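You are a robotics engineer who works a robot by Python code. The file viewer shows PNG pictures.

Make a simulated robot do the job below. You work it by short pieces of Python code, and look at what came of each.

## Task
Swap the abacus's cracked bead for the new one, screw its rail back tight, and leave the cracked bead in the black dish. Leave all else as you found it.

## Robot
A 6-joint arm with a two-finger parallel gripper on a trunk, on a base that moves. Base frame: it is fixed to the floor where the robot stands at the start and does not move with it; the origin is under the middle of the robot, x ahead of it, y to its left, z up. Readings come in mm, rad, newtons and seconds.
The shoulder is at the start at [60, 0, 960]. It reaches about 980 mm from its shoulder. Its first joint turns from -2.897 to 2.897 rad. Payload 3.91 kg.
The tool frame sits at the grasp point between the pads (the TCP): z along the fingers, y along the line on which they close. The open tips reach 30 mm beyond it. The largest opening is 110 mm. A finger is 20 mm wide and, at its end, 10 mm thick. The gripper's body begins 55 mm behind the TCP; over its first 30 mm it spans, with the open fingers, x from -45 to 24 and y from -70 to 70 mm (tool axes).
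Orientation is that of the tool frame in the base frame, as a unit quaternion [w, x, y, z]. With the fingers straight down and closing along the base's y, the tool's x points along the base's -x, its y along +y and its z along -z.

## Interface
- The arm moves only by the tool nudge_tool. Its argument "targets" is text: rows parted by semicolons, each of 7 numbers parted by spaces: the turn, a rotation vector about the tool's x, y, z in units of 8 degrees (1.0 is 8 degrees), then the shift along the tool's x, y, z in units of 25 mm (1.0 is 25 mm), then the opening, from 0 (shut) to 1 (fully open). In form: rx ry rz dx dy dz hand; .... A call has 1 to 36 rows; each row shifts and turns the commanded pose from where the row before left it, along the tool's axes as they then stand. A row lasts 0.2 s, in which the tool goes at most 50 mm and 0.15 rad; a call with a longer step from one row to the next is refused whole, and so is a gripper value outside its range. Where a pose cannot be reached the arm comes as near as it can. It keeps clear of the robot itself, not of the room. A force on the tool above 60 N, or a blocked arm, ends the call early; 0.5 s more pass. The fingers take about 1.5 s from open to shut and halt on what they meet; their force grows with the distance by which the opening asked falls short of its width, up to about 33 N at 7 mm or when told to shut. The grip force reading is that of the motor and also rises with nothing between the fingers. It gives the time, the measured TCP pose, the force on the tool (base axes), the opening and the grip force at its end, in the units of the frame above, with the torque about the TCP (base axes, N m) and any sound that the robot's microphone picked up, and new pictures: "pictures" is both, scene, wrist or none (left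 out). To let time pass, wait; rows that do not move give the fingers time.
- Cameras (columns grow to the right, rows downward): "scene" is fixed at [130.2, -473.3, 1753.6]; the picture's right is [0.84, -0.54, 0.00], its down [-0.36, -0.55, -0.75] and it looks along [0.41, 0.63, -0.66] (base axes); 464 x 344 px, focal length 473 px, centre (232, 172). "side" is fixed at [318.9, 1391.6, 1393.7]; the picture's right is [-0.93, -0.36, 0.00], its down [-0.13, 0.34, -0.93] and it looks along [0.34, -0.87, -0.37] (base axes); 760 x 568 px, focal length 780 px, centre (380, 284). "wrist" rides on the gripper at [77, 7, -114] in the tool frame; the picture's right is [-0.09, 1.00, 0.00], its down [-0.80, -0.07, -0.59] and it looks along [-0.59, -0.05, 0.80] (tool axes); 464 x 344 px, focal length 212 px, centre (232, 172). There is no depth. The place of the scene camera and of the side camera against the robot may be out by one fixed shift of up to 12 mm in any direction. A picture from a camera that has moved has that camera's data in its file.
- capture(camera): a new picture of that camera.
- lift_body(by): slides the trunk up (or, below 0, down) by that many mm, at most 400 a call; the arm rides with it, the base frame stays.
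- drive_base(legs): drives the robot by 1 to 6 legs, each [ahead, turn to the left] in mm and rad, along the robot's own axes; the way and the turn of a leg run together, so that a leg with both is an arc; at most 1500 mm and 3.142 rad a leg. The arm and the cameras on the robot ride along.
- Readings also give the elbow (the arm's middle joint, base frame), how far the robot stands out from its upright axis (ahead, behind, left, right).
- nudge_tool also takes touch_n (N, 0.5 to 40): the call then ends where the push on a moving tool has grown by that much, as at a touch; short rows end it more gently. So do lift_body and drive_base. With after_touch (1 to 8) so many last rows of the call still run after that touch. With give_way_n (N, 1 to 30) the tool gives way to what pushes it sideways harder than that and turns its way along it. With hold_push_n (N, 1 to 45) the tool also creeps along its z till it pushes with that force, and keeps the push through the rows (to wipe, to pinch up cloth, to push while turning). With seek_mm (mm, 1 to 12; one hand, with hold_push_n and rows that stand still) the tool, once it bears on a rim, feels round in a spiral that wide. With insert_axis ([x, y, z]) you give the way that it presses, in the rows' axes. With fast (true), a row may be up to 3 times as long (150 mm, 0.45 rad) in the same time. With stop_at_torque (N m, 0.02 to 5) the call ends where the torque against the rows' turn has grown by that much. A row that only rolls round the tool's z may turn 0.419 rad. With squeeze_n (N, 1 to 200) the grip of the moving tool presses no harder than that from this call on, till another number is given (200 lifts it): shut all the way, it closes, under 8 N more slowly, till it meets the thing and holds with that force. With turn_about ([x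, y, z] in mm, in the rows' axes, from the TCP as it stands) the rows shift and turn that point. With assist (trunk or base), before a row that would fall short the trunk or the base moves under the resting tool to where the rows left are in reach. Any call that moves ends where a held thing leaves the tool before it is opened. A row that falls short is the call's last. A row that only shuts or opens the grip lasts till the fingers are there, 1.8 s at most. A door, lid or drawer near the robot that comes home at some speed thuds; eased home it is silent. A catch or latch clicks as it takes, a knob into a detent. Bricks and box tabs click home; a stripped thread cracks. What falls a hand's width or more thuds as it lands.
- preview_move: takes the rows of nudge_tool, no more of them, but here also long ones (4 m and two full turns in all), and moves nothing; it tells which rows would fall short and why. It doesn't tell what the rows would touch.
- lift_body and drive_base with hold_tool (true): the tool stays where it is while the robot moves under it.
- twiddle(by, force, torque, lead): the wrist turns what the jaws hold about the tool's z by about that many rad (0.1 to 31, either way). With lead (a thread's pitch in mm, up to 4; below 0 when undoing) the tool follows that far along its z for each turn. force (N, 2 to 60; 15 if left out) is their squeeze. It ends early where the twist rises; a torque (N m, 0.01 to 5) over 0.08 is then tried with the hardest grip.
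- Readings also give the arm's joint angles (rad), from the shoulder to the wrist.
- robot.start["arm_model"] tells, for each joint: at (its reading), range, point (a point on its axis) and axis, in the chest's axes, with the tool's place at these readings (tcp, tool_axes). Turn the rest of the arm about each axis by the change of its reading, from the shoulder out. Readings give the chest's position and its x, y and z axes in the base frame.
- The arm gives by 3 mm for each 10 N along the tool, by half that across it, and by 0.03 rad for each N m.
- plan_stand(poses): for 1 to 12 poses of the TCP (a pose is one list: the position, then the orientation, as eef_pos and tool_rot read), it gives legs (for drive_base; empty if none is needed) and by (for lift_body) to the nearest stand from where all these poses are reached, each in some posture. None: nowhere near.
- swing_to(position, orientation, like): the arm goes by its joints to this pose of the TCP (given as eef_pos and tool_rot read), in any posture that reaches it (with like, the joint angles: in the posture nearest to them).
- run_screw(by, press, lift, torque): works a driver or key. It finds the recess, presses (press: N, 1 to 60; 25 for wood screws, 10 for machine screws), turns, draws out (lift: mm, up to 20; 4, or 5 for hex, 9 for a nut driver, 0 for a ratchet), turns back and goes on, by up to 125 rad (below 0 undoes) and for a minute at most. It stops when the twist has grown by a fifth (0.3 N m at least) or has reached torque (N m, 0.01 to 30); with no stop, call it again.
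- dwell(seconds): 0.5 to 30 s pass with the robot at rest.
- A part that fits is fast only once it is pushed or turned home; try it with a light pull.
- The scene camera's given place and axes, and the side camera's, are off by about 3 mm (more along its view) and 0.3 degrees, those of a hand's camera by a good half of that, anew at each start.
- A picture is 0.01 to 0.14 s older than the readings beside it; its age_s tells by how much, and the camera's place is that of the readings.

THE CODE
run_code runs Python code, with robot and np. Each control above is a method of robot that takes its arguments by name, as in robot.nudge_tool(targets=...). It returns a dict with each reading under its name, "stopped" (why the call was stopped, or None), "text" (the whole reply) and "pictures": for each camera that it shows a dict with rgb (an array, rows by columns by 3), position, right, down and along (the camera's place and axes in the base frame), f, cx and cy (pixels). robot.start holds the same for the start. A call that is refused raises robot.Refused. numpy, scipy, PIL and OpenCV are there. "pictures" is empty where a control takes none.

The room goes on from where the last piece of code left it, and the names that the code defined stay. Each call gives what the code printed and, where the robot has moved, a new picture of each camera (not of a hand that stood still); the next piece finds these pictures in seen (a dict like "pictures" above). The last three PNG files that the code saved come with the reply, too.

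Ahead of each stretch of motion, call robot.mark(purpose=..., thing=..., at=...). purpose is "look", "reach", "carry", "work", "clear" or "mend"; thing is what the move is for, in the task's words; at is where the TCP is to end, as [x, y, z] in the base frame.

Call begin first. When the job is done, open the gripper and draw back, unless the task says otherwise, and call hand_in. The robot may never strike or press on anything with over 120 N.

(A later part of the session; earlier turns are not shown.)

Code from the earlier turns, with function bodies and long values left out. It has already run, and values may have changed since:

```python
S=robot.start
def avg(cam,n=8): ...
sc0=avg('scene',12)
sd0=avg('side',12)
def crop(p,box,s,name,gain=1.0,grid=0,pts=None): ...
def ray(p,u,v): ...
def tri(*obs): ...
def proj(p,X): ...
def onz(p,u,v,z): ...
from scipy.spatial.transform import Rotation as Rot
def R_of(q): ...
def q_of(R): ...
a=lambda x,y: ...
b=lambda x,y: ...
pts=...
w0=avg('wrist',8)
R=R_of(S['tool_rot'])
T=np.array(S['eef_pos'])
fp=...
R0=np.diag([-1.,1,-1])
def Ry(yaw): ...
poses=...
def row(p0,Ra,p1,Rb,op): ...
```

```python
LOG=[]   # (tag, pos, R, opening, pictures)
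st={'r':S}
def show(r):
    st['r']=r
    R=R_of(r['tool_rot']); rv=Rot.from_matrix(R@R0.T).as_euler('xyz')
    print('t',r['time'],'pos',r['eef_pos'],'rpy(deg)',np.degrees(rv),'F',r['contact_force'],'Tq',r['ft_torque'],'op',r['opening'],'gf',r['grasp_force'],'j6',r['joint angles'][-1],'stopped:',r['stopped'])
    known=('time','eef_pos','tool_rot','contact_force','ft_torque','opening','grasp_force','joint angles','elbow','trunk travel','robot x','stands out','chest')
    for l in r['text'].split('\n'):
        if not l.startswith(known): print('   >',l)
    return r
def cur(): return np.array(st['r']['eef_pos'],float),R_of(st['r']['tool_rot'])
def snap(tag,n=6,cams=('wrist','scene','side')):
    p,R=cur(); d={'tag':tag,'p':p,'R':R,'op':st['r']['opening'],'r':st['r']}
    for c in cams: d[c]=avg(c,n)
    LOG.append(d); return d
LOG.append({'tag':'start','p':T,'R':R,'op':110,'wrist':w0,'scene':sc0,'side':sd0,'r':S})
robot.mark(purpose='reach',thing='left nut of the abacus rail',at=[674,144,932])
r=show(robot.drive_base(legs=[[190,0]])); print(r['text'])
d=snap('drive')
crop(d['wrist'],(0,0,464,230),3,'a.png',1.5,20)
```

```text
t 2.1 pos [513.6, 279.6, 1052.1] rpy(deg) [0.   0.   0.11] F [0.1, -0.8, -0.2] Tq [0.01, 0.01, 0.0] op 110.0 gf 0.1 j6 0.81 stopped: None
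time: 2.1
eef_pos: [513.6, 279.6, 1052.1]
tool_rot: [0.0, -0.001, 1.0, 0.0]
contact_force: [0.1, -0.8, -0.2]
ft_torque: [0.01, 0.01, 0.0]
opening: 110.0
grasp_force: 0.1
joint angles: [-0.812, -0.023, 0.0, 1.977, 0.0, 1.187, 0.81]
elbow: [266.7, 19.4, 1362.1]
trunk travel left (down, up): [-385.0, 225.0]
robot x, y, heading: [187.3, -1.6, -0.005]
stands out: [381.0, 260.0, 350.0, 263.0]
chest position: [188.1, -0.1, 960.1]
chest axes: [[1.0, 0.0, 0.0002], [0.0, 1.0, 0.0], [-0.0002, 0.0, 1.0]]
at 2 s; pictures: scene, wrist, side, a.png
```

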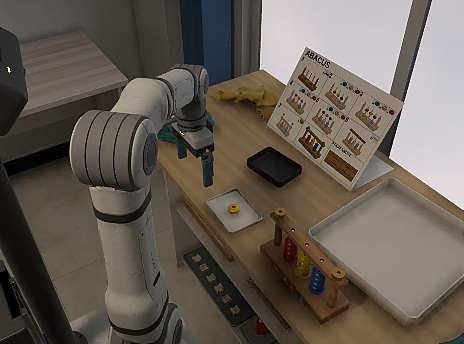

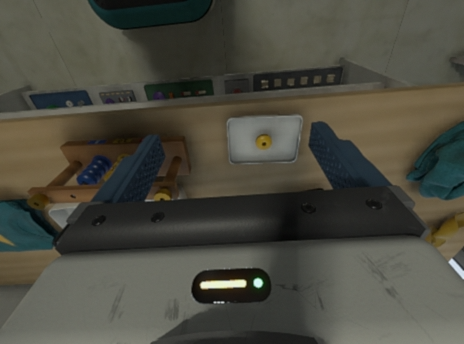

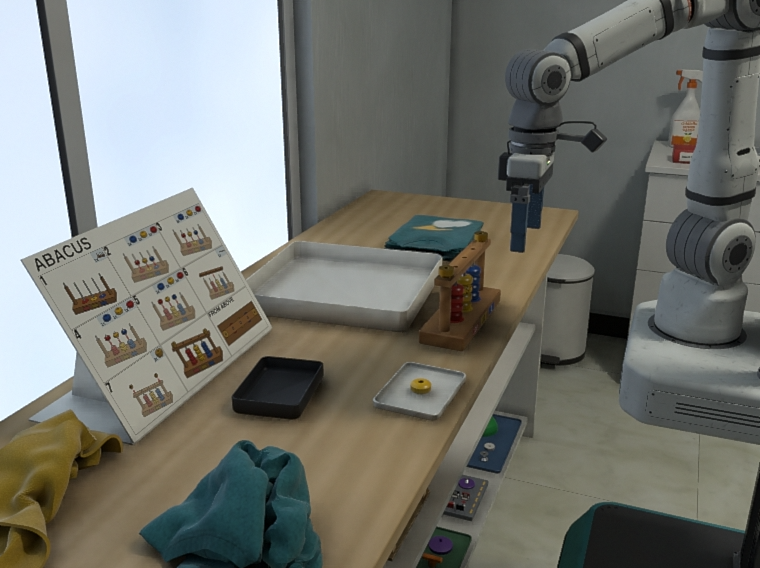

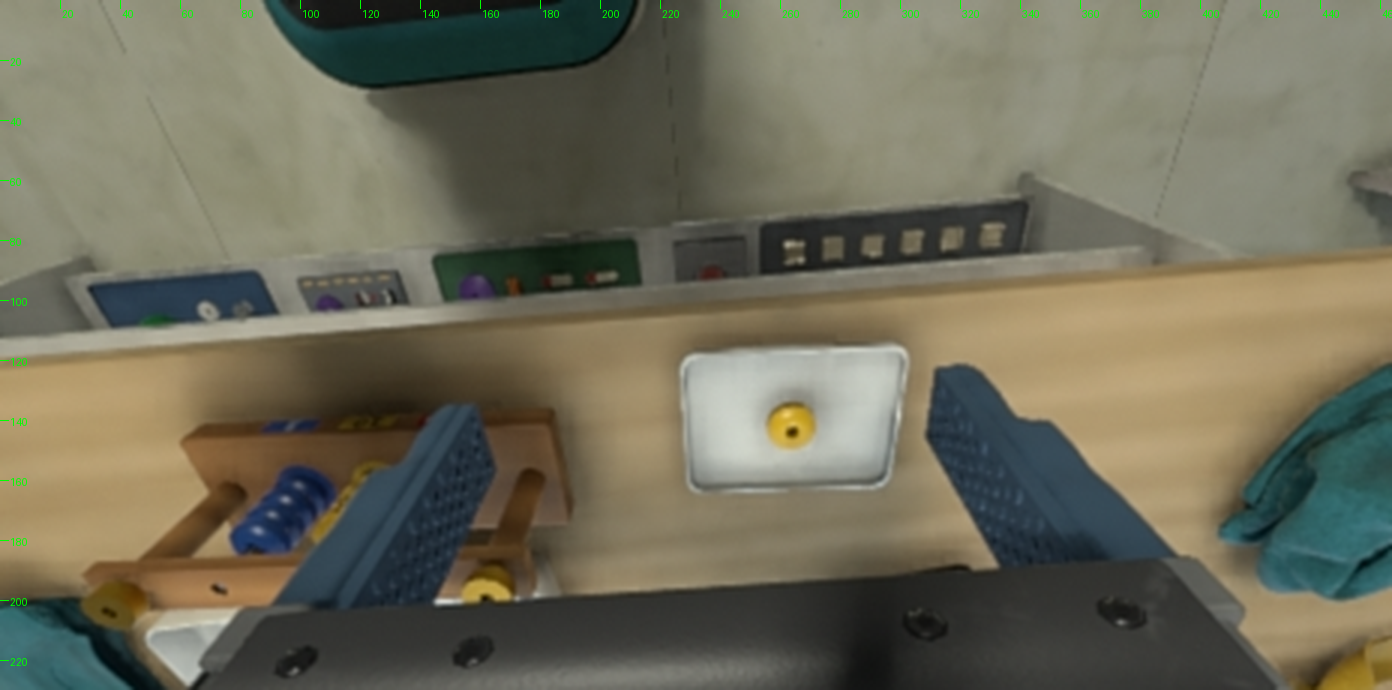

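```python
from scipy.spatial.transform import Slerp
def plan(wps,R1=None,op=None,v=40.,acc=14.,rad=25.,rot_span=(0,1),op_span=(0,1),p0=None,Rs=None,op0=None,wmax=0.135,nmin=1):
    """rows along a rounded polyline; v, acc in mm/row; turn and opening change over a span of the path"""
    if p0 is None: p0,Rs=cur()
    if R1 is None: R1=Rs
    if op0 is None: op0=st.get('op',110)
    if op is None: op=op0
    Pn=[np.array(p0,float)]+[np.array(w,float) for w in wps]
    pts=[Pn[0]]
    for i in range(1,len(Pn)-1):
        a_,b_,c_=Pn[i-1],Pn[i],Pn[i+1]
        la,lc=np.linalg.norm(b_-a_),np.linalg.norm(c_-b_)
        rr=rad[i-1] if np.ndim(rad) else rad
        ra=min(rr,la*(0.9 if i==1 else 0.5)); rc=min(rr,lc*(0.9 if i==len(Pn)-2 else 0.5))
        A=b_+(a_-b_)/la*ra; C=b_+(c_-b_)/lc*rc
        for t in np.linspace(0,1,15): pts.append((1-t)**2*A+2*t*(1-t)*b_+t*t*C)
    pts.append(Pn[-1]); pts=np.array(pts)
    s=np.r_[0,np.cumsum(np.linalg.norm(np.diff(pts,axis=0),axis=1)+1e-9)]; L=s[-1]
    ang=np.linalg.norm(Rot.from_matrix(Rs.T@R1).as_rotvec())
    ss=np.linspace(0,L,801); sm=(ss[1:]+ss[:-1])/2
    def ease(x):
        x=np.clip(x,0,1); k=0.15
        return np.where(x<k,x*x/(2*k),np.where(x>1-k,1-k-(1-x)**2/(2*k),x-k/2))/(1-k)
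    fr=lambda s_: ease((s_/L-rot_span[0])/(rot_span[1]-rot_span[0]))
    dth=np.diff(fr(ss))*ang/np.diff(ss)
    vv=np.minimum(v,wmax/np.maximum(dth,1e-9))
    vv=np.minimum(vv,np.sqrt(2*acc*np.minimum(sm,L-sm)))
    ds=L/800
    for i in range(1,800): vv[i]=min(vv[i],np.sqrt(vv[i-1]**2+2*acc*ds))
    for i in range(798,-1,-1): vv[i]=min(vv[i],np.sqrt(vv[i+1]**2+2*acc*ds))
    tt=np.r_[0,np.cumsum(ds/vv)]; n=max(nmin,int(np.ceil(tt[-1])))
    sk=np.interp(np.linspace(0,tt[-1],n+1),tt,ss)
    pk=np.stack([np.interp(sk,s,pts[:,j]) for j in range(3)],1)
    Rk=Slerp([0,1],Rot.from_matrix([Rs,R1]))(np.clip(fr(sk),0,1)).as_matrix()
    ok=op0+(op-op0)*np.clip((sk/L-op_span[0])/max(1e-6,op_span[1]-op_span[0]),0,1)
    # opening: one order at the start of its span (avoids steps under 3 mm)
    ok=np.where(sk/L>op_span[0],op,op0)
    rows=[row(pk[i],Rk[i],pk[i+1],Rk[i+1],ok[i+1]) for i in range(n)]
    return rows,op
def go(wps,R1=None,op=None,extra={},still=0,**k):
    rows,op=plan(wps,R1,op,**k)
    rows+=['0 0 0 0 0 0 %.5f'%(op/110)]*still
    assert len(rows)<=36,len(rows)
    r=robot.nudge_tool(targets='; '.join(rows),**extra); st['op']=op
    print('rows',len(rows),'target',np.round(wps[-1],1)); return show(r)
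def grip(op,n=1,**extra):
    r=robot.nudge_tool(targets='; '.join(['0 0 0 0 0 0 %.5f'%(op/110)]*n),**extra); st['op']=op; return show(r)
w=LOG[-1]['wrist']
for k,uv,u2,u3 in [('nutL',(487/3,599/3),(255+229/9,200+103/9),(410+326/9,222+411/9)),('bead',(792/3,432/3),(190+218/5,170+185/5),(360+305/5,210+858/5))]:
    print(k,tri((w,uv),(sc0,u2),(sd0,u3)))
YAW=np.arctan2(-(674.63-667.37),143.81+72.16); print(YAW)
go([[674,144,985]],Ry(YAW),op=55)
d=snap('overL')
crop(d['wrist'],(0,0,464,230),3,'a.png',1.5,20)
```

```text
nutL (array([674.23, 146.56, 912.42]), [3.92, 2.16, 4.83])
bead (array([656.25, 330.39, 783.22]), [3.67, 3.49, 4.64])
-0.033603126372306294
rows 9 target [674 144 985]
t 4.3 pos [674.3, 144.5, 983.8] rpy(deg) [ 0.    0.   -1.83] F [0.3, -0.1, -0.3] Tq [0.02, 0.0, 0.03] op 55.3 gf 0.1 j6 0.358 stopped: None
   > joints allow a turn about the tool's z of: [2.618, -3.316]
at 4 s; pictures: scene, wrist, side, a.png
```

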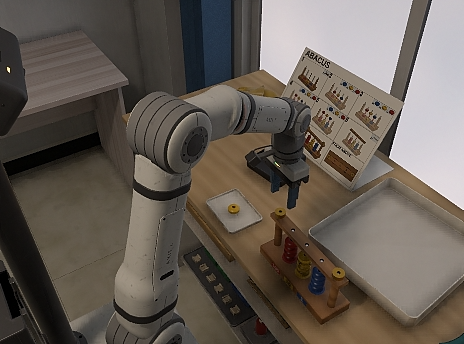

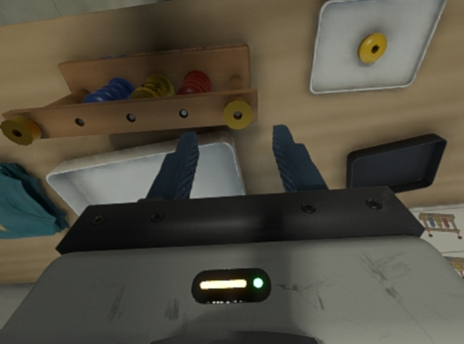

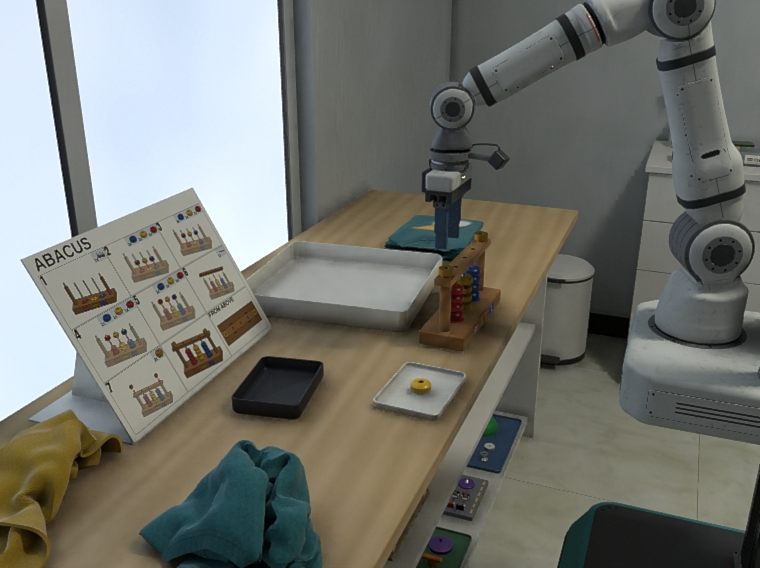

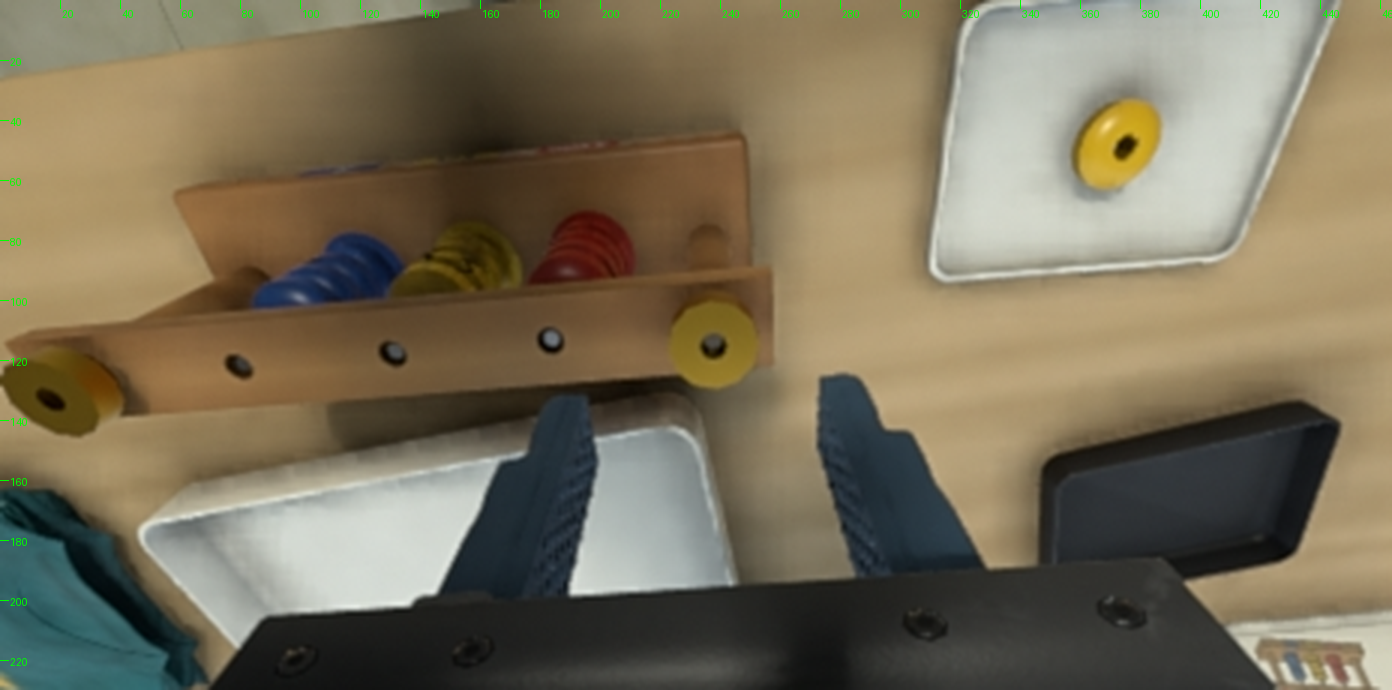

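```python
d=LOG[-1]
crop(d['wrist'],(170,80,300,170),10,'a.png',1.8,10)
crop(d['wrist'],(0,90,145,155),10,'b.png',2,10)
crop(d['side'],(415,190,495,290),11,'c.png',1.6,10)
```

```text
at 4 s; pictures: a.png, b.png, c.png
```

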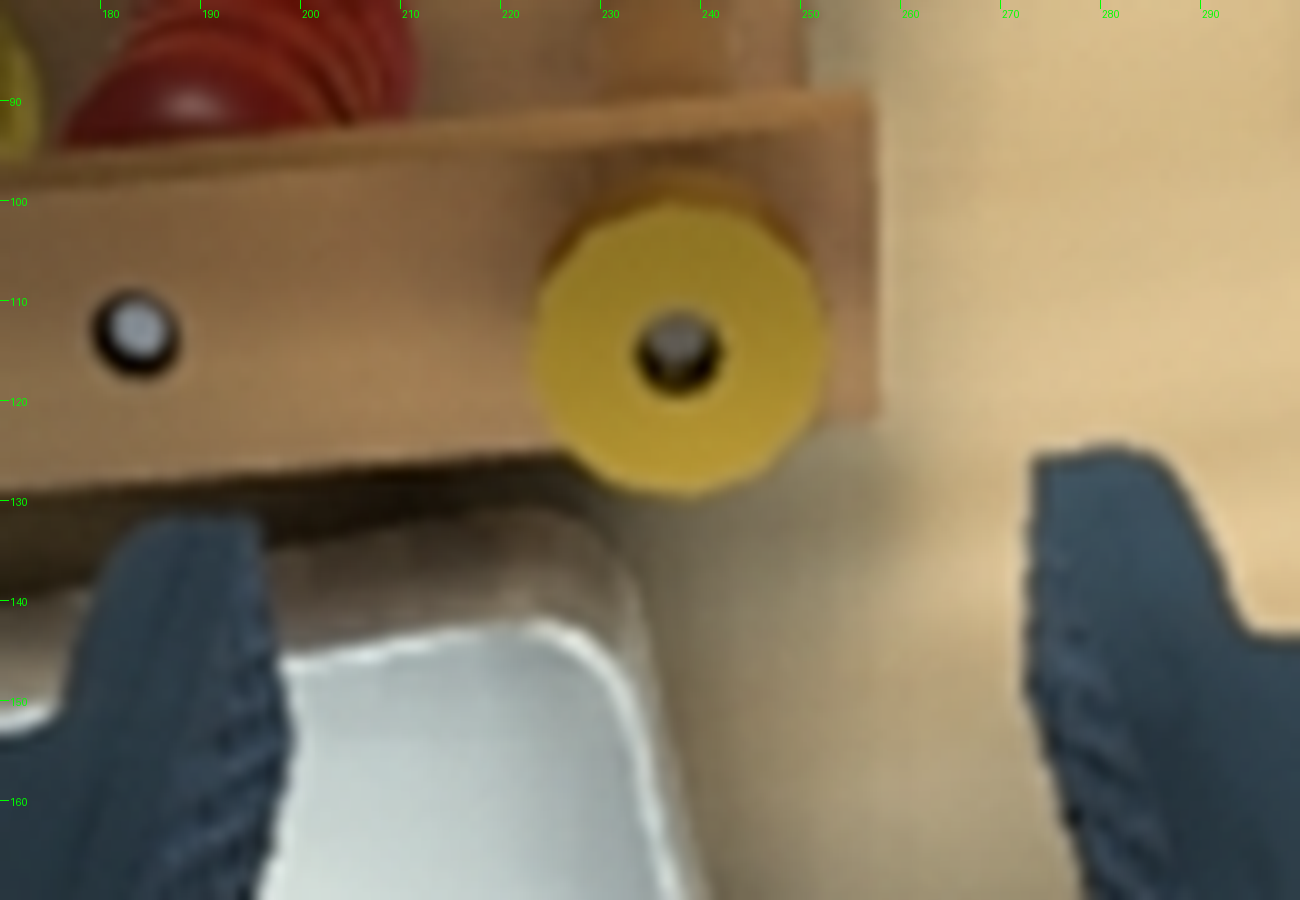

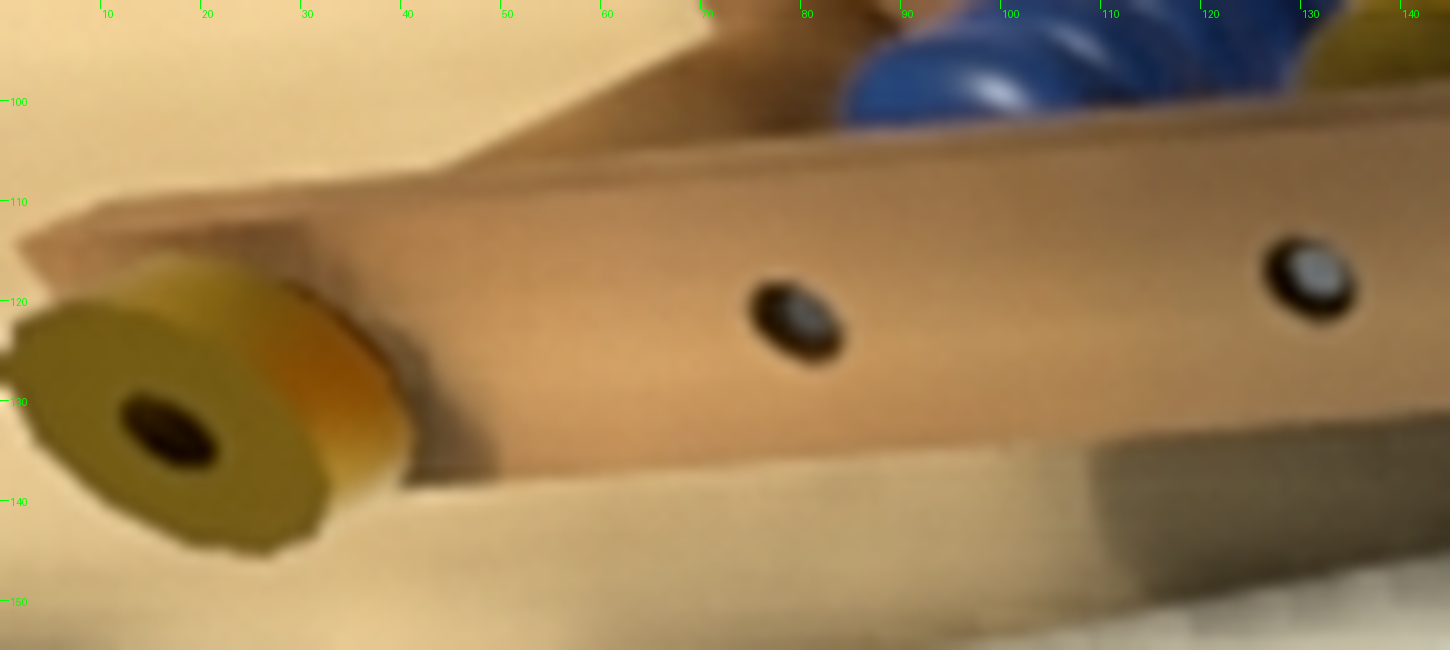

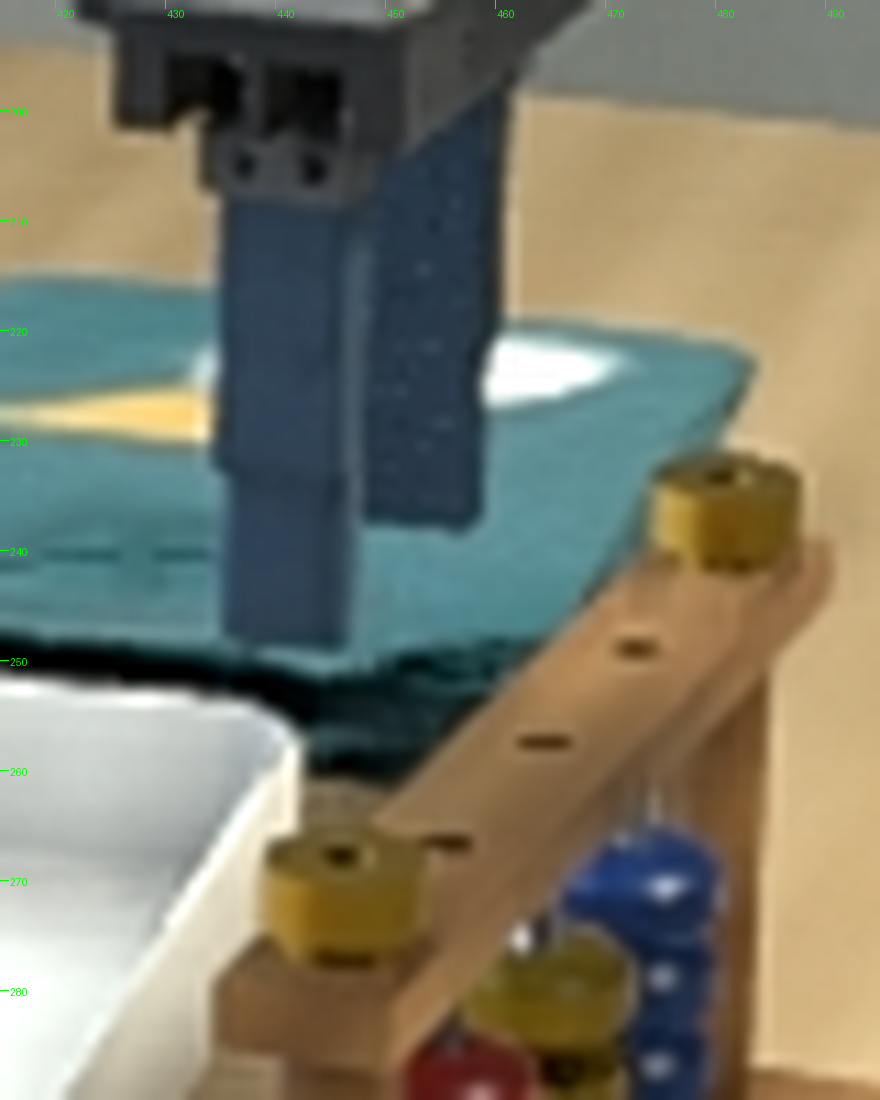

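```python
from scipy.optimize import least_squares
def Rc(p): return np.stack([p['right'],p['down'],p['along']],1)
def corr(p,c):
    q=dict(p); M=Rc(p); U,_,Vt=np.linalg.svd(M); M=U@Vt
    q['position']=np.array(p['position'])+M@c[:3]; M=M@Rot.from_rotvec(c[3:6]).as_matrix()
    q['right'],q['down'],q['along']=M.T; return q
# nominal wrist mount
Ms=[d['R'].T@Rc(d['wrist']) for d in LOG]; ts=[d['R'].T@(d['wrist']['position']-d['p']) for d in LOG]
print(np.array(ts)); MW=Rot.from_matrix(Ms).mean().as_matrix(); tW=np.mean(ts,0)
wtool={'position':tW,'right':MW[:,0],'down':MW[:,1],'along':MW[:,2],'f':212.,'cx':232.,'cy':172.}
a=lambda x,y:(255+x/9,200+y/9)
b=lambda x,y:(410+x/9,222+y/9)
OBS=[] # (cam, picture, name or xyz, uv, sigma)
for k,(u,v) in {'nutL':(a(229,103),b(326,411)),'nutR':(a(752,654),b(639,102)),
'hR':(a(341,272),b(410,402)),'hY':(a(467,404),b(490,319)),'hB':(a(601,545),b(567,242)),
'baseNL':(a(47,416),b(483,1050)),'baseNR':(a(606,1075),b(815,610)),
'bead':((195+310/8,135+575/8),(220+1005/5,340+208/5))}.items():
    s=0.8 if k.startswith('base') else 0.3
    OBS+=[('scene',sc0,k,u,s),('side',sd0,k,v,s)]
w1=LOG[1]['wrist'];w2=LOG[2]['wrist']
OBS+=[('wrist',w1,'bead',(792/3,432/3),.5),('wrist',w1,'nutR',(109/3,611/3),.6),('wrist',w1,'hB',(219.5/3,589/3),.6),('wrist',w1,'nutL',(487/3,599/3),.8)]
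OBS+=[('wrist',w2,'nutL',(237.9,115.3),.2),('wrist',w2,'hR',(183.6,113.5),.2),('wrist',w2,'hY',(131.0,117.9),.2),('wrist',w2,'hB',(79.7,122.2),.2),('wrist',w2,'nutR',(16.9,133.2),.3),('wrist',w2,'bead',(1126/3,147.5/3),.5),
('wrist',w2,'baseNL',(745/3,138/3),1),('wrist',w2,'baseNR',(175/3,194/3),1)]
# finger pad corners: (cam, picture, pose, opening, sx, sy, outer?, uv, sigma)
FO=[('wrist',wtool,None,110,1,-1,0,(158.6,135.2),.6),('wrist',wtool,None,110,-1,-1,0,(165.6,157.0),.5),('wrist',wtool,None,110,1,1,0,(311.2,122.3),.6),('wrist',wtool,None,110,-1,1,0,(308.6,146.3),.5),
('wrist',wtool,None,55.3,1,-1,0,(195.8,131.6),.4),('wrist',wtool,None,55.3,-1,-1,0,(199.6,154.2),.6),('wrist',wtool,None,55.3,1,1,0,(273.2,125.4),.4),('wrist',wtool,None,55.3,-1,1,0,(272.4,148.8),.6),
('side',sd0,LOG[2],55.3,1,-1,0,(415+478/11,190+531/11),.5),('side',sd0,LOG[2],55.3,0,1,1,(415+281/11,190+646/11),.7),('side',sd0,LOG[0],110,0,1,1,(620+221/6,120+892/6),.8),
('scene',sc0,LOG[0],110,0,-1,1,(90+41.9,140+80.0),.7)]
def bundle(verbose=True):
    names=sorted({o[2] for o in OBS}); 
    X0=[]
    for n in names:
        ob=[(o[1],o[3]) for o in OBS if o[2]==n]; X0.append(tri(*ob)[0])
    ci={'scene':0,'side':6,'wrist':12}
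    def res(x,det=False):
        sh=x[18:21]; hw,do,tz=x[21:24]; X=dict(zip(names,x[24:].reshape(-1,3))); out=[];lab=[]
        def cam(c,p):
            q=corr(p,x[ci[c]:ci[c]+6])
            if c!='wrist': q['position']=q['position']+sh
            return q
        for c,p,n,uv,s in OBS:
            e=proj(cam(c,p),X[n])-uv; out+=list(e/s); lab.append((c,n,e))
        for c,p,d,op,sx,sy,ou,uv,s in FO:
            t=np.array([sx*hw,sy*(op/2+do+ou*6),tz])
            if d is not None: t=d['p']+d['R']@t
            e=proj(cam(c,p),t)-uv; out+=list(e/s); lab.append((c,'f',e))
        for c,sp,sr in (('scene',3,.3),('side',3,.3),('wrist',1.8,.18)):
            out+=list(x[ci[c]:ci[c]+3]/[sp,sp,sp*1.6])+list(np.degrees(x[ci[c]+3:ci[c]+6])/sr)
        out+=list(sh/6)+[(hw-10)/.5,do/.7,(tz-30)/.5]
        out+=[(X['nutL'][2]-X['nutR'][2])/.2,(X['hR'][2]-X['hB'][2])/.1]+list((X['hR']+X['hB']-2*X['hY'])/.1)
        if det: return lab,X
        return np.array(out)
    x0=np.r_[np.zeros(21),10,0,30,np.ravel(X0)]
    s=least_squares(res,x0,x_scale='jac',loss='soft_l1',f_scale=2); x=s.x
    sd=np.sqrt(np.diag(np.linalg.inv(s.jac.T@s.jac)))
    lab,X=res(x,True)
    if verbose:
        for l in lab:
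            if np.abs(l[2]).max()>0.45: print(l)
    print('cost',s.cost,'wrist',x[12:15],np.degrees(x[15:18]),sd[12:15],'shift',x[18:21],'finger',x[21:24])
    for i,n in enumerate(names): print(n,X[n],sd[24+3*i:27+3*i])
    CAL.update(scene=x[0:6],side=x[6:12],wrist=x[12:18],sh=x[18:21]); return X
CAL={}
def C(d,c):
    q=corr(d[c],CAL[c])
    if c!='wrist': q['position']=q['position']+CAL['sh']
    return q
X=bundle()
```

```text
[[  77.09    6.75 -114.5 ]
 [  77.69    6.96 -114.3 ]
 [  77.52    5.72 -115.4 ]]
('wrist', 'nutR', array([-0.13,  0.52]))
('wrist', 'f', array([ 0.08, -0.46]))
('wrist', 'f', array([ 0.63, -0.12]))
('wrist', 'f', array([-0.53,  0.14]))
('side', 'f', array([-0.97,  0.26]))
('scene', 'f', array([ 0.07, -0.62]))
cost 10.86878140758038 wrist [-1.5  -0.05  3.37] [-0.03 -0.08 -0.04] [0.37 0.49 0.97] shift [-0.14  0.69 -3.89] finger [ 9.73  0.56 29.9 ]
baseNL [631.79 166.72 785.66] [0.99 1.13 1.77]
baseNR [623.57 -86.29 784.79] [1.05 1.54 1.88]
bead [656.36 331.39 778.7 ] [0.69 0.74 1.14]
hB [667.73 -15.14 891.61] [0.52 0.69 0.97]
hR [671.34  93.1  891.6 ] [0.45 0.33 0.97]
hY [669.54  38.98 891.6 ] [0.46 0.48 0.97]
nutL [673.25 147.1  907.93] [0.45 0.25 0.95]
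nutR [665.73 -69.06 907.91] [0.59 0.89 0.96]
at 4 s; pictures: none, as the robot has not moved
```

```python
r=st['r']; print(r['pictures'].keys())
for k,p in r['pictures'].items():
    if k=='wrist': print(p['position'],p['along'],LOG[2]['R'].T@(p['position']-LOG[2]['p']))
print(LOG[2]['wrist']['position'],LOG[2]['wrist']['along'])
print(seen['wrist']['position'],seen['wrist']['along'])
for i in range(3):
    p=robot.capture(camera='wrist')['pictures']['wrist']; print(p['position'],p['along'])
print(S['pictures']['wrist']['position'],w0['position'])
print([np.degrees(Rot.from_matrix(MW.T@M).as_rotvec()) for M in Ms])
```

```text
dict_keys([])
[ 597.   152.7 1099.2] [ 0.59 -0.07 -0.8 ]
[ 597.   152.7 1099.2] [ 0.59 -0.07 -0.8 ]
[ 597.   152.7 1099.2] [ 0.59 -0.07 -0.8 ]
[ 597.   152.7 1099.2] [ 0.59 -0.07 -0.8 ]
[ 597.   152.7 1099.2] [ 0.59 -0.07 -0.8 ]
[ 248.7  286.  1166.1] [ 248.7  286.  1166.1]
[array([0.04, 0.01, 0.04]), array([-0.08, -0.02,  0.07]), array([ 0.05,  0.01, -0.12])]
at 4 s; pictures: none, as the robot has not moved
```

```python
def pose_from_cam(w):
    M=Rc(w);U,_,Vt=np.linalg.svd(M);R=U@Vt@MW.T
    return w['position']-R@tW,R
r=go([[673.3,147.1,960],[673.3,147.1,926.5]],Ry(YAW),op=42,v=20,acc=8,extra={'pictures':'wrist'})
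p,R=cur(); print(R.T@(r['pictures']['wrist']['position']-p))
d=snap('atL'); print(R.T@(d['wrist']['position']-p))
w=C(d,'wrist')
crop(d['wrist'],(170,90,300,180),10,'a.png',1.8,10,pts=[proj(w,X[k]) for k in ('nutL','hR')])
crop(d['side'],(415,220,495,320),11,'c.png',1.6,10)
```

```text
rows 6 target [673.3 147.1 926.5]
t 5.9 pos [671.9, 147.8, 927.6] rpy(deg) [ 0.    0.   -2.41] F [-0.2, 0.0, 0.6] Tq [0.03, -0.02, -0.04] op 42.1 gf 0.2 j6 0.375 stopped: None
   > joints allow a turn about the tool's z of: [2.618, -3.316]
[  77.05    4.27 -114.7 ]
[  77.05    4.27 -114.7 ]
at 6 s; pictures: scene, wrist, side, a.png, c.png
```

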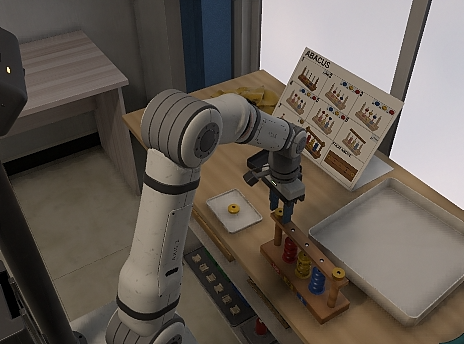

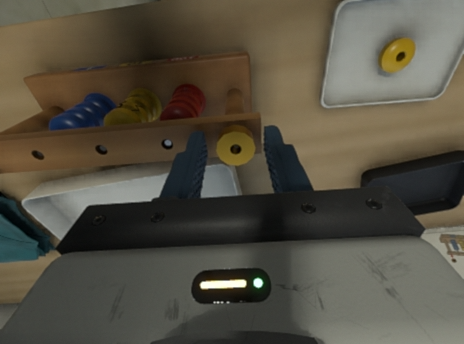

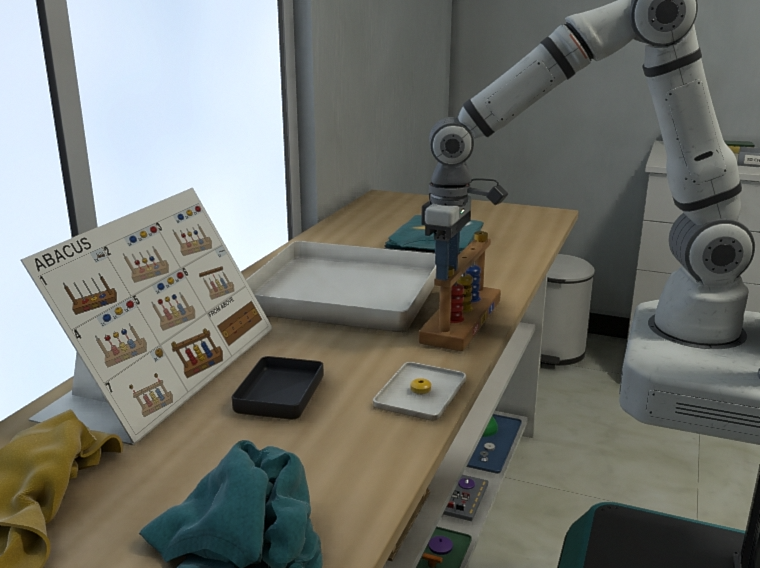

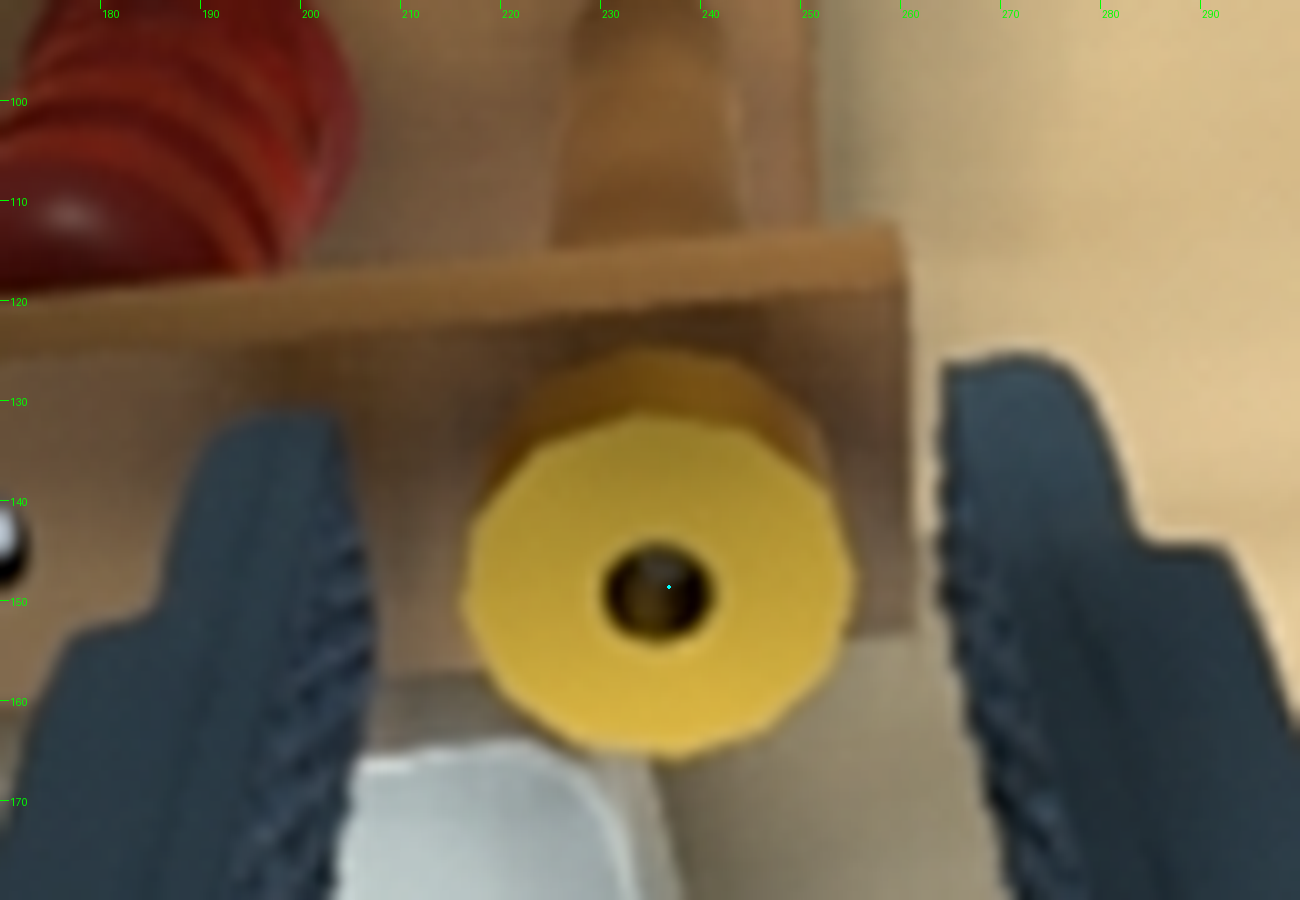

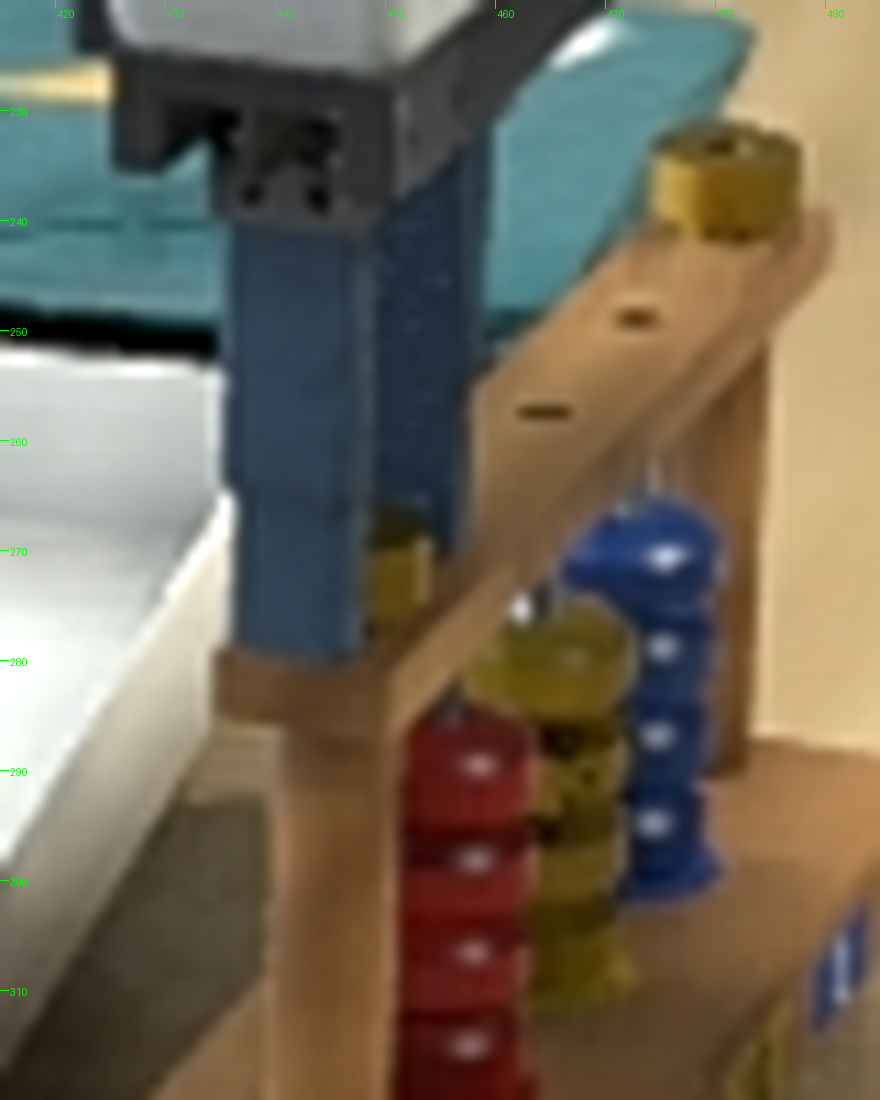

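```python
np.set_printoptions(precision=3,suppress=True,linewidth=150)
AM=S['arm_model']
def fk(r):
    q=np.array(r['joint angles'])-AM['at']; p=np.array(AM['tcp']); R=np.array(AM['tool_axes']).T
    for i in range(6,-1,-1):
        ax=np.array(AM['axis'][i]); 
        if np.linalg.norm(ax)==0: continue
        Q=Rot.from_rotvec(ax/np.linalg.norm(ax)*q[i]).as_matrix(); o=np.array(AM['point'][i]); p=o+Q@(p-o); R=Q@R
    A=np.array(r['chest axes']).T
    return np.array(r['chest position'])+A@p,A@R
eul=lambda R: np.degrees(Rot.from_matrix(R@R0.T).as_euler('xyz'))
for d in LOG:
    r=d['r']; pc,Rcam=pose_from_cam(d['wrist']); pf,Rf=fk(r)
    print(d['tag'],r['eef_pos'],r['tool_rot'],eul(d['R']),'\n  cam',pc,eul(Rcam),'\n  fk',pf,eul(Rf),r['chest position'],r['robot x, y, heading'],r['trunk travel left (down, up)'],r['joint angles'])
```

```text
start [325.8, 279.4, 1051.6] [0.0, -0.001, 1.0, 0.0] [0.    0.    0.115] 
  cam [ 326.076  279.708 1051.319] [0.036 0.033 0.084] 
  fk [ 325.711  278.928 1053.549] [ 0.03  -0.029 -0.   ] [0.1, -1.1, 960.9] [0.5, -0.6, 0.002] [-385.0, 225.0] [-0.812, -0.023, 0.0, 1.977, 0.0, 1.187, 0.812]
drive [513.6, 279.6, 1052.1] [0.0, -0.001, 1.0, 0.0] [0.    0.    0.115] 
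  cam [ 513.505  280.025 1051.778] [ 0.021 -0.084  0.044] 
  fk [ 513.692  279.928 1052.814] [ 0.03  -0.041  0.115] [188.1, -0.1, 960.1] [187.3, -1.6, -0.005] [-385.0, 225.0] [-0.812, -0.023, 0.0, 1.977, 0.0, 1.187, 0.81]
overL [674.3, 144.5, 983.8] [0.0, 0.016, 1.0, 0.0] [ 0.     0.    -1.833] 
  cam [674.094 143.774 984.404] [-0.057  0.051 -1.733] 
  fk [674.292 143.451 985.55 ] [ 0.014 -0.028 -1.891] [188.0, -0.1, 960.1] [186.8, -1.6, -0.005] [-385.0, 225.0] [-0.325, 0.188, 0.0, 1.916, 0.0, 1.037, 0.358]
atL [671.9, 147.8, 927.6] [0.0, 0.021, 1.0, 0.0] [ 0.     0.    -2.406] 
  cam [672.086 145.823 927.475] [ 0.063  0.062 -2.321] 
  fk [672.44  146.416 927.768] [-0.094 -0.013 -2.334] [187.9, 0.0, 960.1] [186.8, -1.6, -0.005] [-385.0, 225.0] [-0.333, 0.258, 0.0, 1.997, -0.002, 0.887, 0.375]
at 6 s; pictures: none, as the robot has not moved
```

```python
from scipy.ndimage import map_coordinates, gaussian_filter
def samp(img,uv): return np.stack([map_coordinates(img[...,k],[uv[...,1]-.5,uv[...,0]-.5],order=3,mode='nearest') for k in range(3)],-1)
def fit_hole(w,c,r0,dr=1.3,sign=1,wt=(1,.3,-.6),it=3,angs=None):
    """fit a horizontal circle edge near c (3D) with radius r0; returns centre (same z), radius, rms"""
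    c=np.array(c,float); th=np.linspace(0,2*np.pi,48,endpoint=False) if angs is None else np.array(angs)
    for _ in range(it):
        rs=np.linspace(r0-dr,r0+dr,41)
        Pt=c+np.stack([np.cos(th)[:,None]*rs,np.sin(th)[:,None]*rs,0*th[:,None]*rs],-1)
        I=samp(w['rgb'],proj(w,Pt))@np.array(wt); g=np.gradient(I,axis=1)*sign
        k=g.argmax(1); e=Pt[np.arange(len(th)),k]
        s=least_squares(lambda x:np.linalg.norm(e[:,:2]-x[:2],axis=1)-x[2],[c[0],c[1],r0],loss='soft_l1',f_scale=.15)
        c[:2]=s.x[:2]; r0=s.x[2]
    return c,r0,np.sqrt(np.mean(s.fun**2))
FOBS=[o for o in OBS if o[0]!='wrist']
WOBS=[(1,'bead',(792/3,432/3),.5),(1,'nutR',(109/3,611/3),.6),(1,'hB',(219.5/3,589/3),.6),(1,'nutL',(487/3,599/3),.8),(2,'baseNL',(745/3,138/3),1),(2,'baseNR',(175/3,194/3),1)]
for i,ks in ((2,['nutL','hR','hY','hB','nutR','bead']),(3,['nutL','hR','hY','hB','bead'])):
    w=C(LOG[i],'wrist')
    for k in ks:
        c,rr,e=fit_hole(w,X[k],3.9,dr=1.6); print(i,k,c,round(rr,2),round(e,2),proj(w,c)); WOBS.append((i,k,proj(w,c),.15 if k!='bead' else .3))
FO+=[('wrist',wtool,None,42.1,1,-1,0,(203.7,131.0),.5),('wrist',wtool,None,42.1,-1,-1,0,(207.8,153.6),.6),('wrist',wtool,None,42.1,1,1,0,(264.2,126.1),.4),('wrist',wtool,None,42.1,-1,1,0,(263.8,149.5),.6),('side',sd0,LOG[3],42.1,0,1,1,(415+293/11,220+657/11),.8)]
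Ms=[d['R'].T@Rc(d['wrist']) for d in LOG]; MW=Rot.from_matrix(Ms).mean().as_matrix()
def wcam(p,R,t,M,rgb=None):
    A=R@M; return {'position':p+R@t,'right':A[:,0],'down':A[:,1],'along':A[:,2],'f':212.,'cx':232.,'cy':172.,'rgb':rgb}
def bundle2():
    names=sorted(X); idx=sorted({o[0] for o in WOBS}|{0}); nb=27
    def res(x,det=False):
        sh=x[18:21]; hw,do,tz=x[21:24]; tN=x[24:27]; tT=tN+x[12:15]; MT=MW@Rot.from_rotvec(x[15:18]).as_matrix()
        Xs=dict(zip(names,x[nb:nb+3*len(names)].reshape(-1,3))); ps=x[nb+3*len(names):].reshape(-1,6); out=[];lab=[];PS={}
        for i,q in zip(idx,ps):
            d=LOG[i]; p=d['p']+q[:3]; R=Rot.from_rotvec(q[3:]).as_matrix()@d['R']; PS[i]=(p,R)
            out+=list(q[:3]/.5)+list((p+R@tN-d['wrist']['position'])/.5)+list(np.degrees(q[3:])/.07)+list(np.degrees(Rot.from_matrix((R@MW).T@Rc(d['wrist'])).as_rotvec())/.07)
        def cam(c,p):
            q=corr(p,x[0:6] if c=='scene' else x[6:12]); q['position']=q['position']+sh; return q
        for c,p,n,uv,s in FOBS:
            e=proj(cam(c,p),Xs[n])-uv; out+=list(e/s); lab.append((c,n,e))
        for i,n,uv,s in WOBS:
            e=proj(wcam(*PS[i],tT,MT),Xs[n])-uv; out+=list(e/s); lab.append((i,n,e))
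        for c,p,d,op,sx,sy,ou,uv,s in FO:
            t=np.array([sx*hw,sy*(op/2+do+ou*6),tz])
            e=(proj(cam(c,p),d['p']+d['R']@t) if d is not None else proj(wcam(np.zeros(3),np.eye(3),tT,MT),t))-uv
            out+=list(e/s); lab.append((c,'f',e))
        for k,sp,sr in ((0,3,.3),(6,3,.3),(12,2,.18)):
            out+=list(x[k:k+3]/[sp,sp,sp*1.5])+list(np.degrees(x[k+3:k+6])/sr)
        out+=list(sh/6)+[(hw-10)/.5,do/.7,(tz-30)/.5]+list((tN-[77,7,-114])/.3)
        out+=[(Xs['nutL'][2]-Xs['nutR'][2])/.2,(Xs['hR'][2]-Xs['hB'][2])/.1]+list((Xs['hR']+Xs['hB']-2*Xs['hY'])/.1)
        if det: return lab,Xs,PS,tT,MT,tN
        return np.array(out)
    x0=np.r_[np.zeros(21),10,0,30,77,7,-114,np.ravel([X[n] for n in names]),np.zeros(6*len(idx))]
    s=least_squares(res,x0,x_scale='jac',loss='soft_l1',f_scale=2); x=s.x
    sd=np.sqrt(np.diag(np.linalg.inv(s.jac.T@s.jac)))
    lab,Xs,PS,tT,MT,tN=res(x,True)
    for l in lab:
        if np.abs(l[2]).max()>0.5: print(l)
    print('cost',s.cost,'tT',tT,sd[12:15],'tN',tN,'rot',np.degrees(x[15:18]),'finger',x[21:24])
    for i,n in enumerate(names): print(n,Xs[n],sd[nb+3*i:nb+3+3*i])
    CAL.update(scene=x[0:6],side=x[6:12],sh=x[18:21],tT=tT,MT=MT,tN=tN); return Xs,PS
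X,PS=bundle2()
p,R=PS[3]; print(p,eul(R),'nut in tool',R.T@(X['nutL']-p))
```

```text
2 nutL [673.119 147.055 907.931] 3.86 0.16 [237.872 115.267]
2 hR [671.198  93.254 891.602] 4.38 0.09 [183.733 113.345]
2 hY [669.523  39.195 891.604] 4.36 0.11 [131.17 117.86]
2 hB [667.846 -15.202 891.606] 4.28 0.09 [ 79.717 122.287]
2 nutR [665.801 -69.3   907.91 ] 3.66 0.2 [ 16.83  133.262]
2 bead [656.297 330.913 778.699] 4.07 0.21 [374.92   49.264]
3 nutL [673.685 146.185 907.931] 3.8 0.15 [235.723 149.367]
3 hR [671.417  92.274 891.602] 4.61 0.32 [167.405 144.027]
3 hY [669.666  37.95  891.604] 4.41 0.11 [101.457 149.8  ]
3 hB [667.82  -16.213 891.606] 4.4 0.11 [ 38.004 155.245]
3 bead [656.638 331.186 778.699] 4.26 0.16 [400.601  56.728]
('wrist', 'f', array([-0.057, -0.538]))
('wrist', 'f', array([ 0.686, -0.047]))
('wrist', 'f', array([-0.714,  0.105]))
('side', 'f', array([-0.998,  0.512]))
('side', 'f', array([-0.027, -0.75 ]))
cost 24.76366742998377 tT [  75.709    4.694 -112.289] [0.554 0.452 0.882] tN [  77.172    6.543 -114.272] rot [-0.032 -0.044 -0.079] finger [ 9.738  0.734 29.917]
baseNL [631.721 167.222 786.553] [0.995 1.168 1.73 ]
baseNR [623.518 -85.422 785.746] [1.077 1.604 1.839]
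bead [656.234 331.67  779.547] [0.633 0.739 1.043]
hB [667.59  -14.452 892.41 ] [0.551 0.801 0.909]
hR [671.044  93.722 892.407] [0.482 0.452 0.908]
hY [669.322  39.639 892.41 ] [0.504 0.604 0.908]
nutL [673.071 147.45  908.83 ] [0.474 0.379 0.887]
nutR [665.535 -68.301 908.803] [0.61  0.992 0.897]
[672.049 147.028 927.422] [ 0.019  0.017 -2.349] nut in tool [-1.01   0.458 18.592]
at 6 s; pictures: none, as the robot has not moved
```

```python
def tstep(dt,op=None,rv=(0,0,0),n=1,still=0,**extra):
    if op is None: op=st['op']
    rows=[' '.join('%.5f'%v for v in list(np.array(rv)/8/n)+list(np.array(dt)/25/n)+[op/110])]*n+['0 0 0 0 0 0 %.5f'%(op/110)]*still
    r=robot.nudge_tool(targets='; '.join(rows),**extra); st['op']=op; return show(r)
def est(d):
    """fused pose of a snapshot"""
    M=Rc(d['wrist']);U,_,Vt=np.linalg.svd(M);Ra=U@Vt@MW.T
    pf,Rf=fk(d['r'])
    R=Rot.from_matrix([Ra,d['R'],Rf]).mean().as_matrix()
    pc=d['wrist']['position']-R@CAL['tN']
    return (d['p']+pc+pf-[0.1,-0.2,1.0])/3,R
def W(d,pose=None):
    p,R=est(d) if pose is None else pose
    return wcam(p,R,CAL['tT'],CAL['MT'],d['wrist']['rgb'])
def WT(d): return wcam(np.zeros(3),np.eye(3),CAL['tT'],CAL['MT'],d['wrist']['rgb'])
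tstep([-1.0,0.45,0.6],op=35)
d=snap('atL2',cams=('wrist',)); print(est(d)[0],fit_hole(WT(d),[0,0,18.0],3.8,dr=1.6))
```

```text
t 6.6 pos [674.3, 146.4, 927.4] rpy(deg) [ 0.     0.    -2.406] F [-1.1, -0.8, 0.3] Tq [-0.01, -0.02, -0.02] op 35.3 gf 0.0 j6 0.375 stopped: None
   > joints allow a turn about the tool's z of: [2.618, -3.316]
[673.523 146.704 927.094] (array([ 0.744,  0.124, 18.   ]), np.float64(3.8282508312059327), np.float64(0.09313504637031868))
at 7 s; pictures: scene, wrist, side
```

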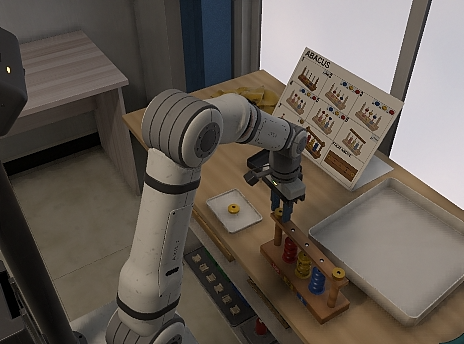

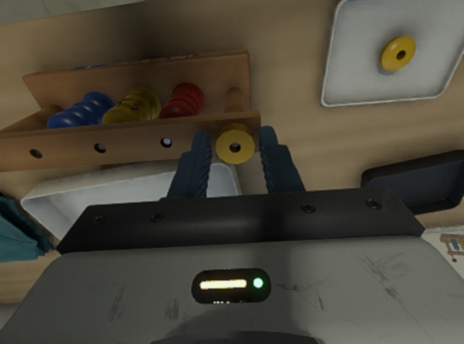

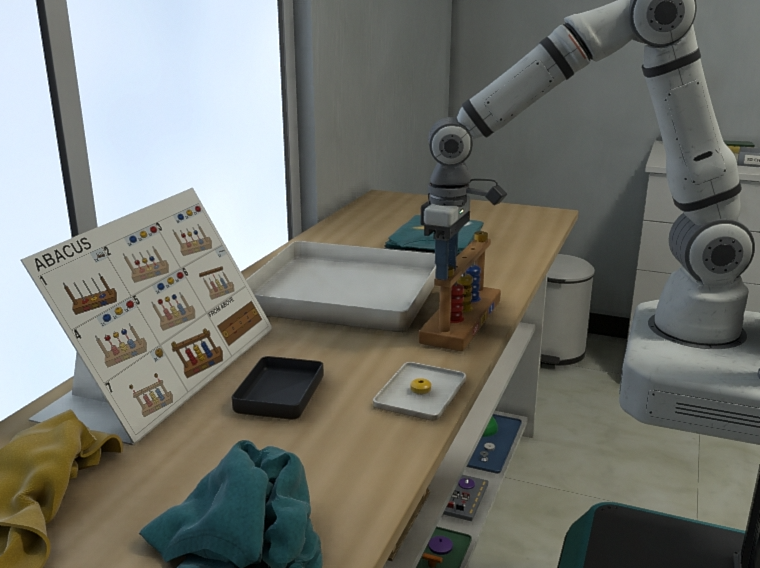

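```python
robot.mark(purpose='work',thing='left nut of the abacus rail',at=[673,147,935])
r=show(robot.twiddle(by=-6.28,force=20,torque=0.25,lead=-1.25))
st['op']=r['opening']
d=snap('tw1'); print(est(d)[0],fit_hole(WT(d),[0,0,18.0],3.8,dr=1.6))
crop(d['wrist'],(170,90,300,180),10,'a.png',1.8,10)
crop(d['side'],(415,220,495,320),11,'c.png',1.6,10)
```

```text
t 24.0 pos [673.7, 146.4, 931.5] rpy(deg) [-0.112 -0.117 -2.406] F [0.4, -0.5, 0.0] Tq [-0.02, 0.01, -0.01] op 42.2 gf 0.0 j6 0.379 stopped: None
   > mean force: [0.19, -0.14, -2.27]
   > fingers rolled: -6.283
   > strokes: 4
[674.063 147.194 930.48 ] (array([ 1.677, -0.079, 18.   ]), np.float64(3.7570844310033924), np.float64(0.1250302073748428))
at 24 s; pictures: scene, wrist, side, a.png, c.png
```

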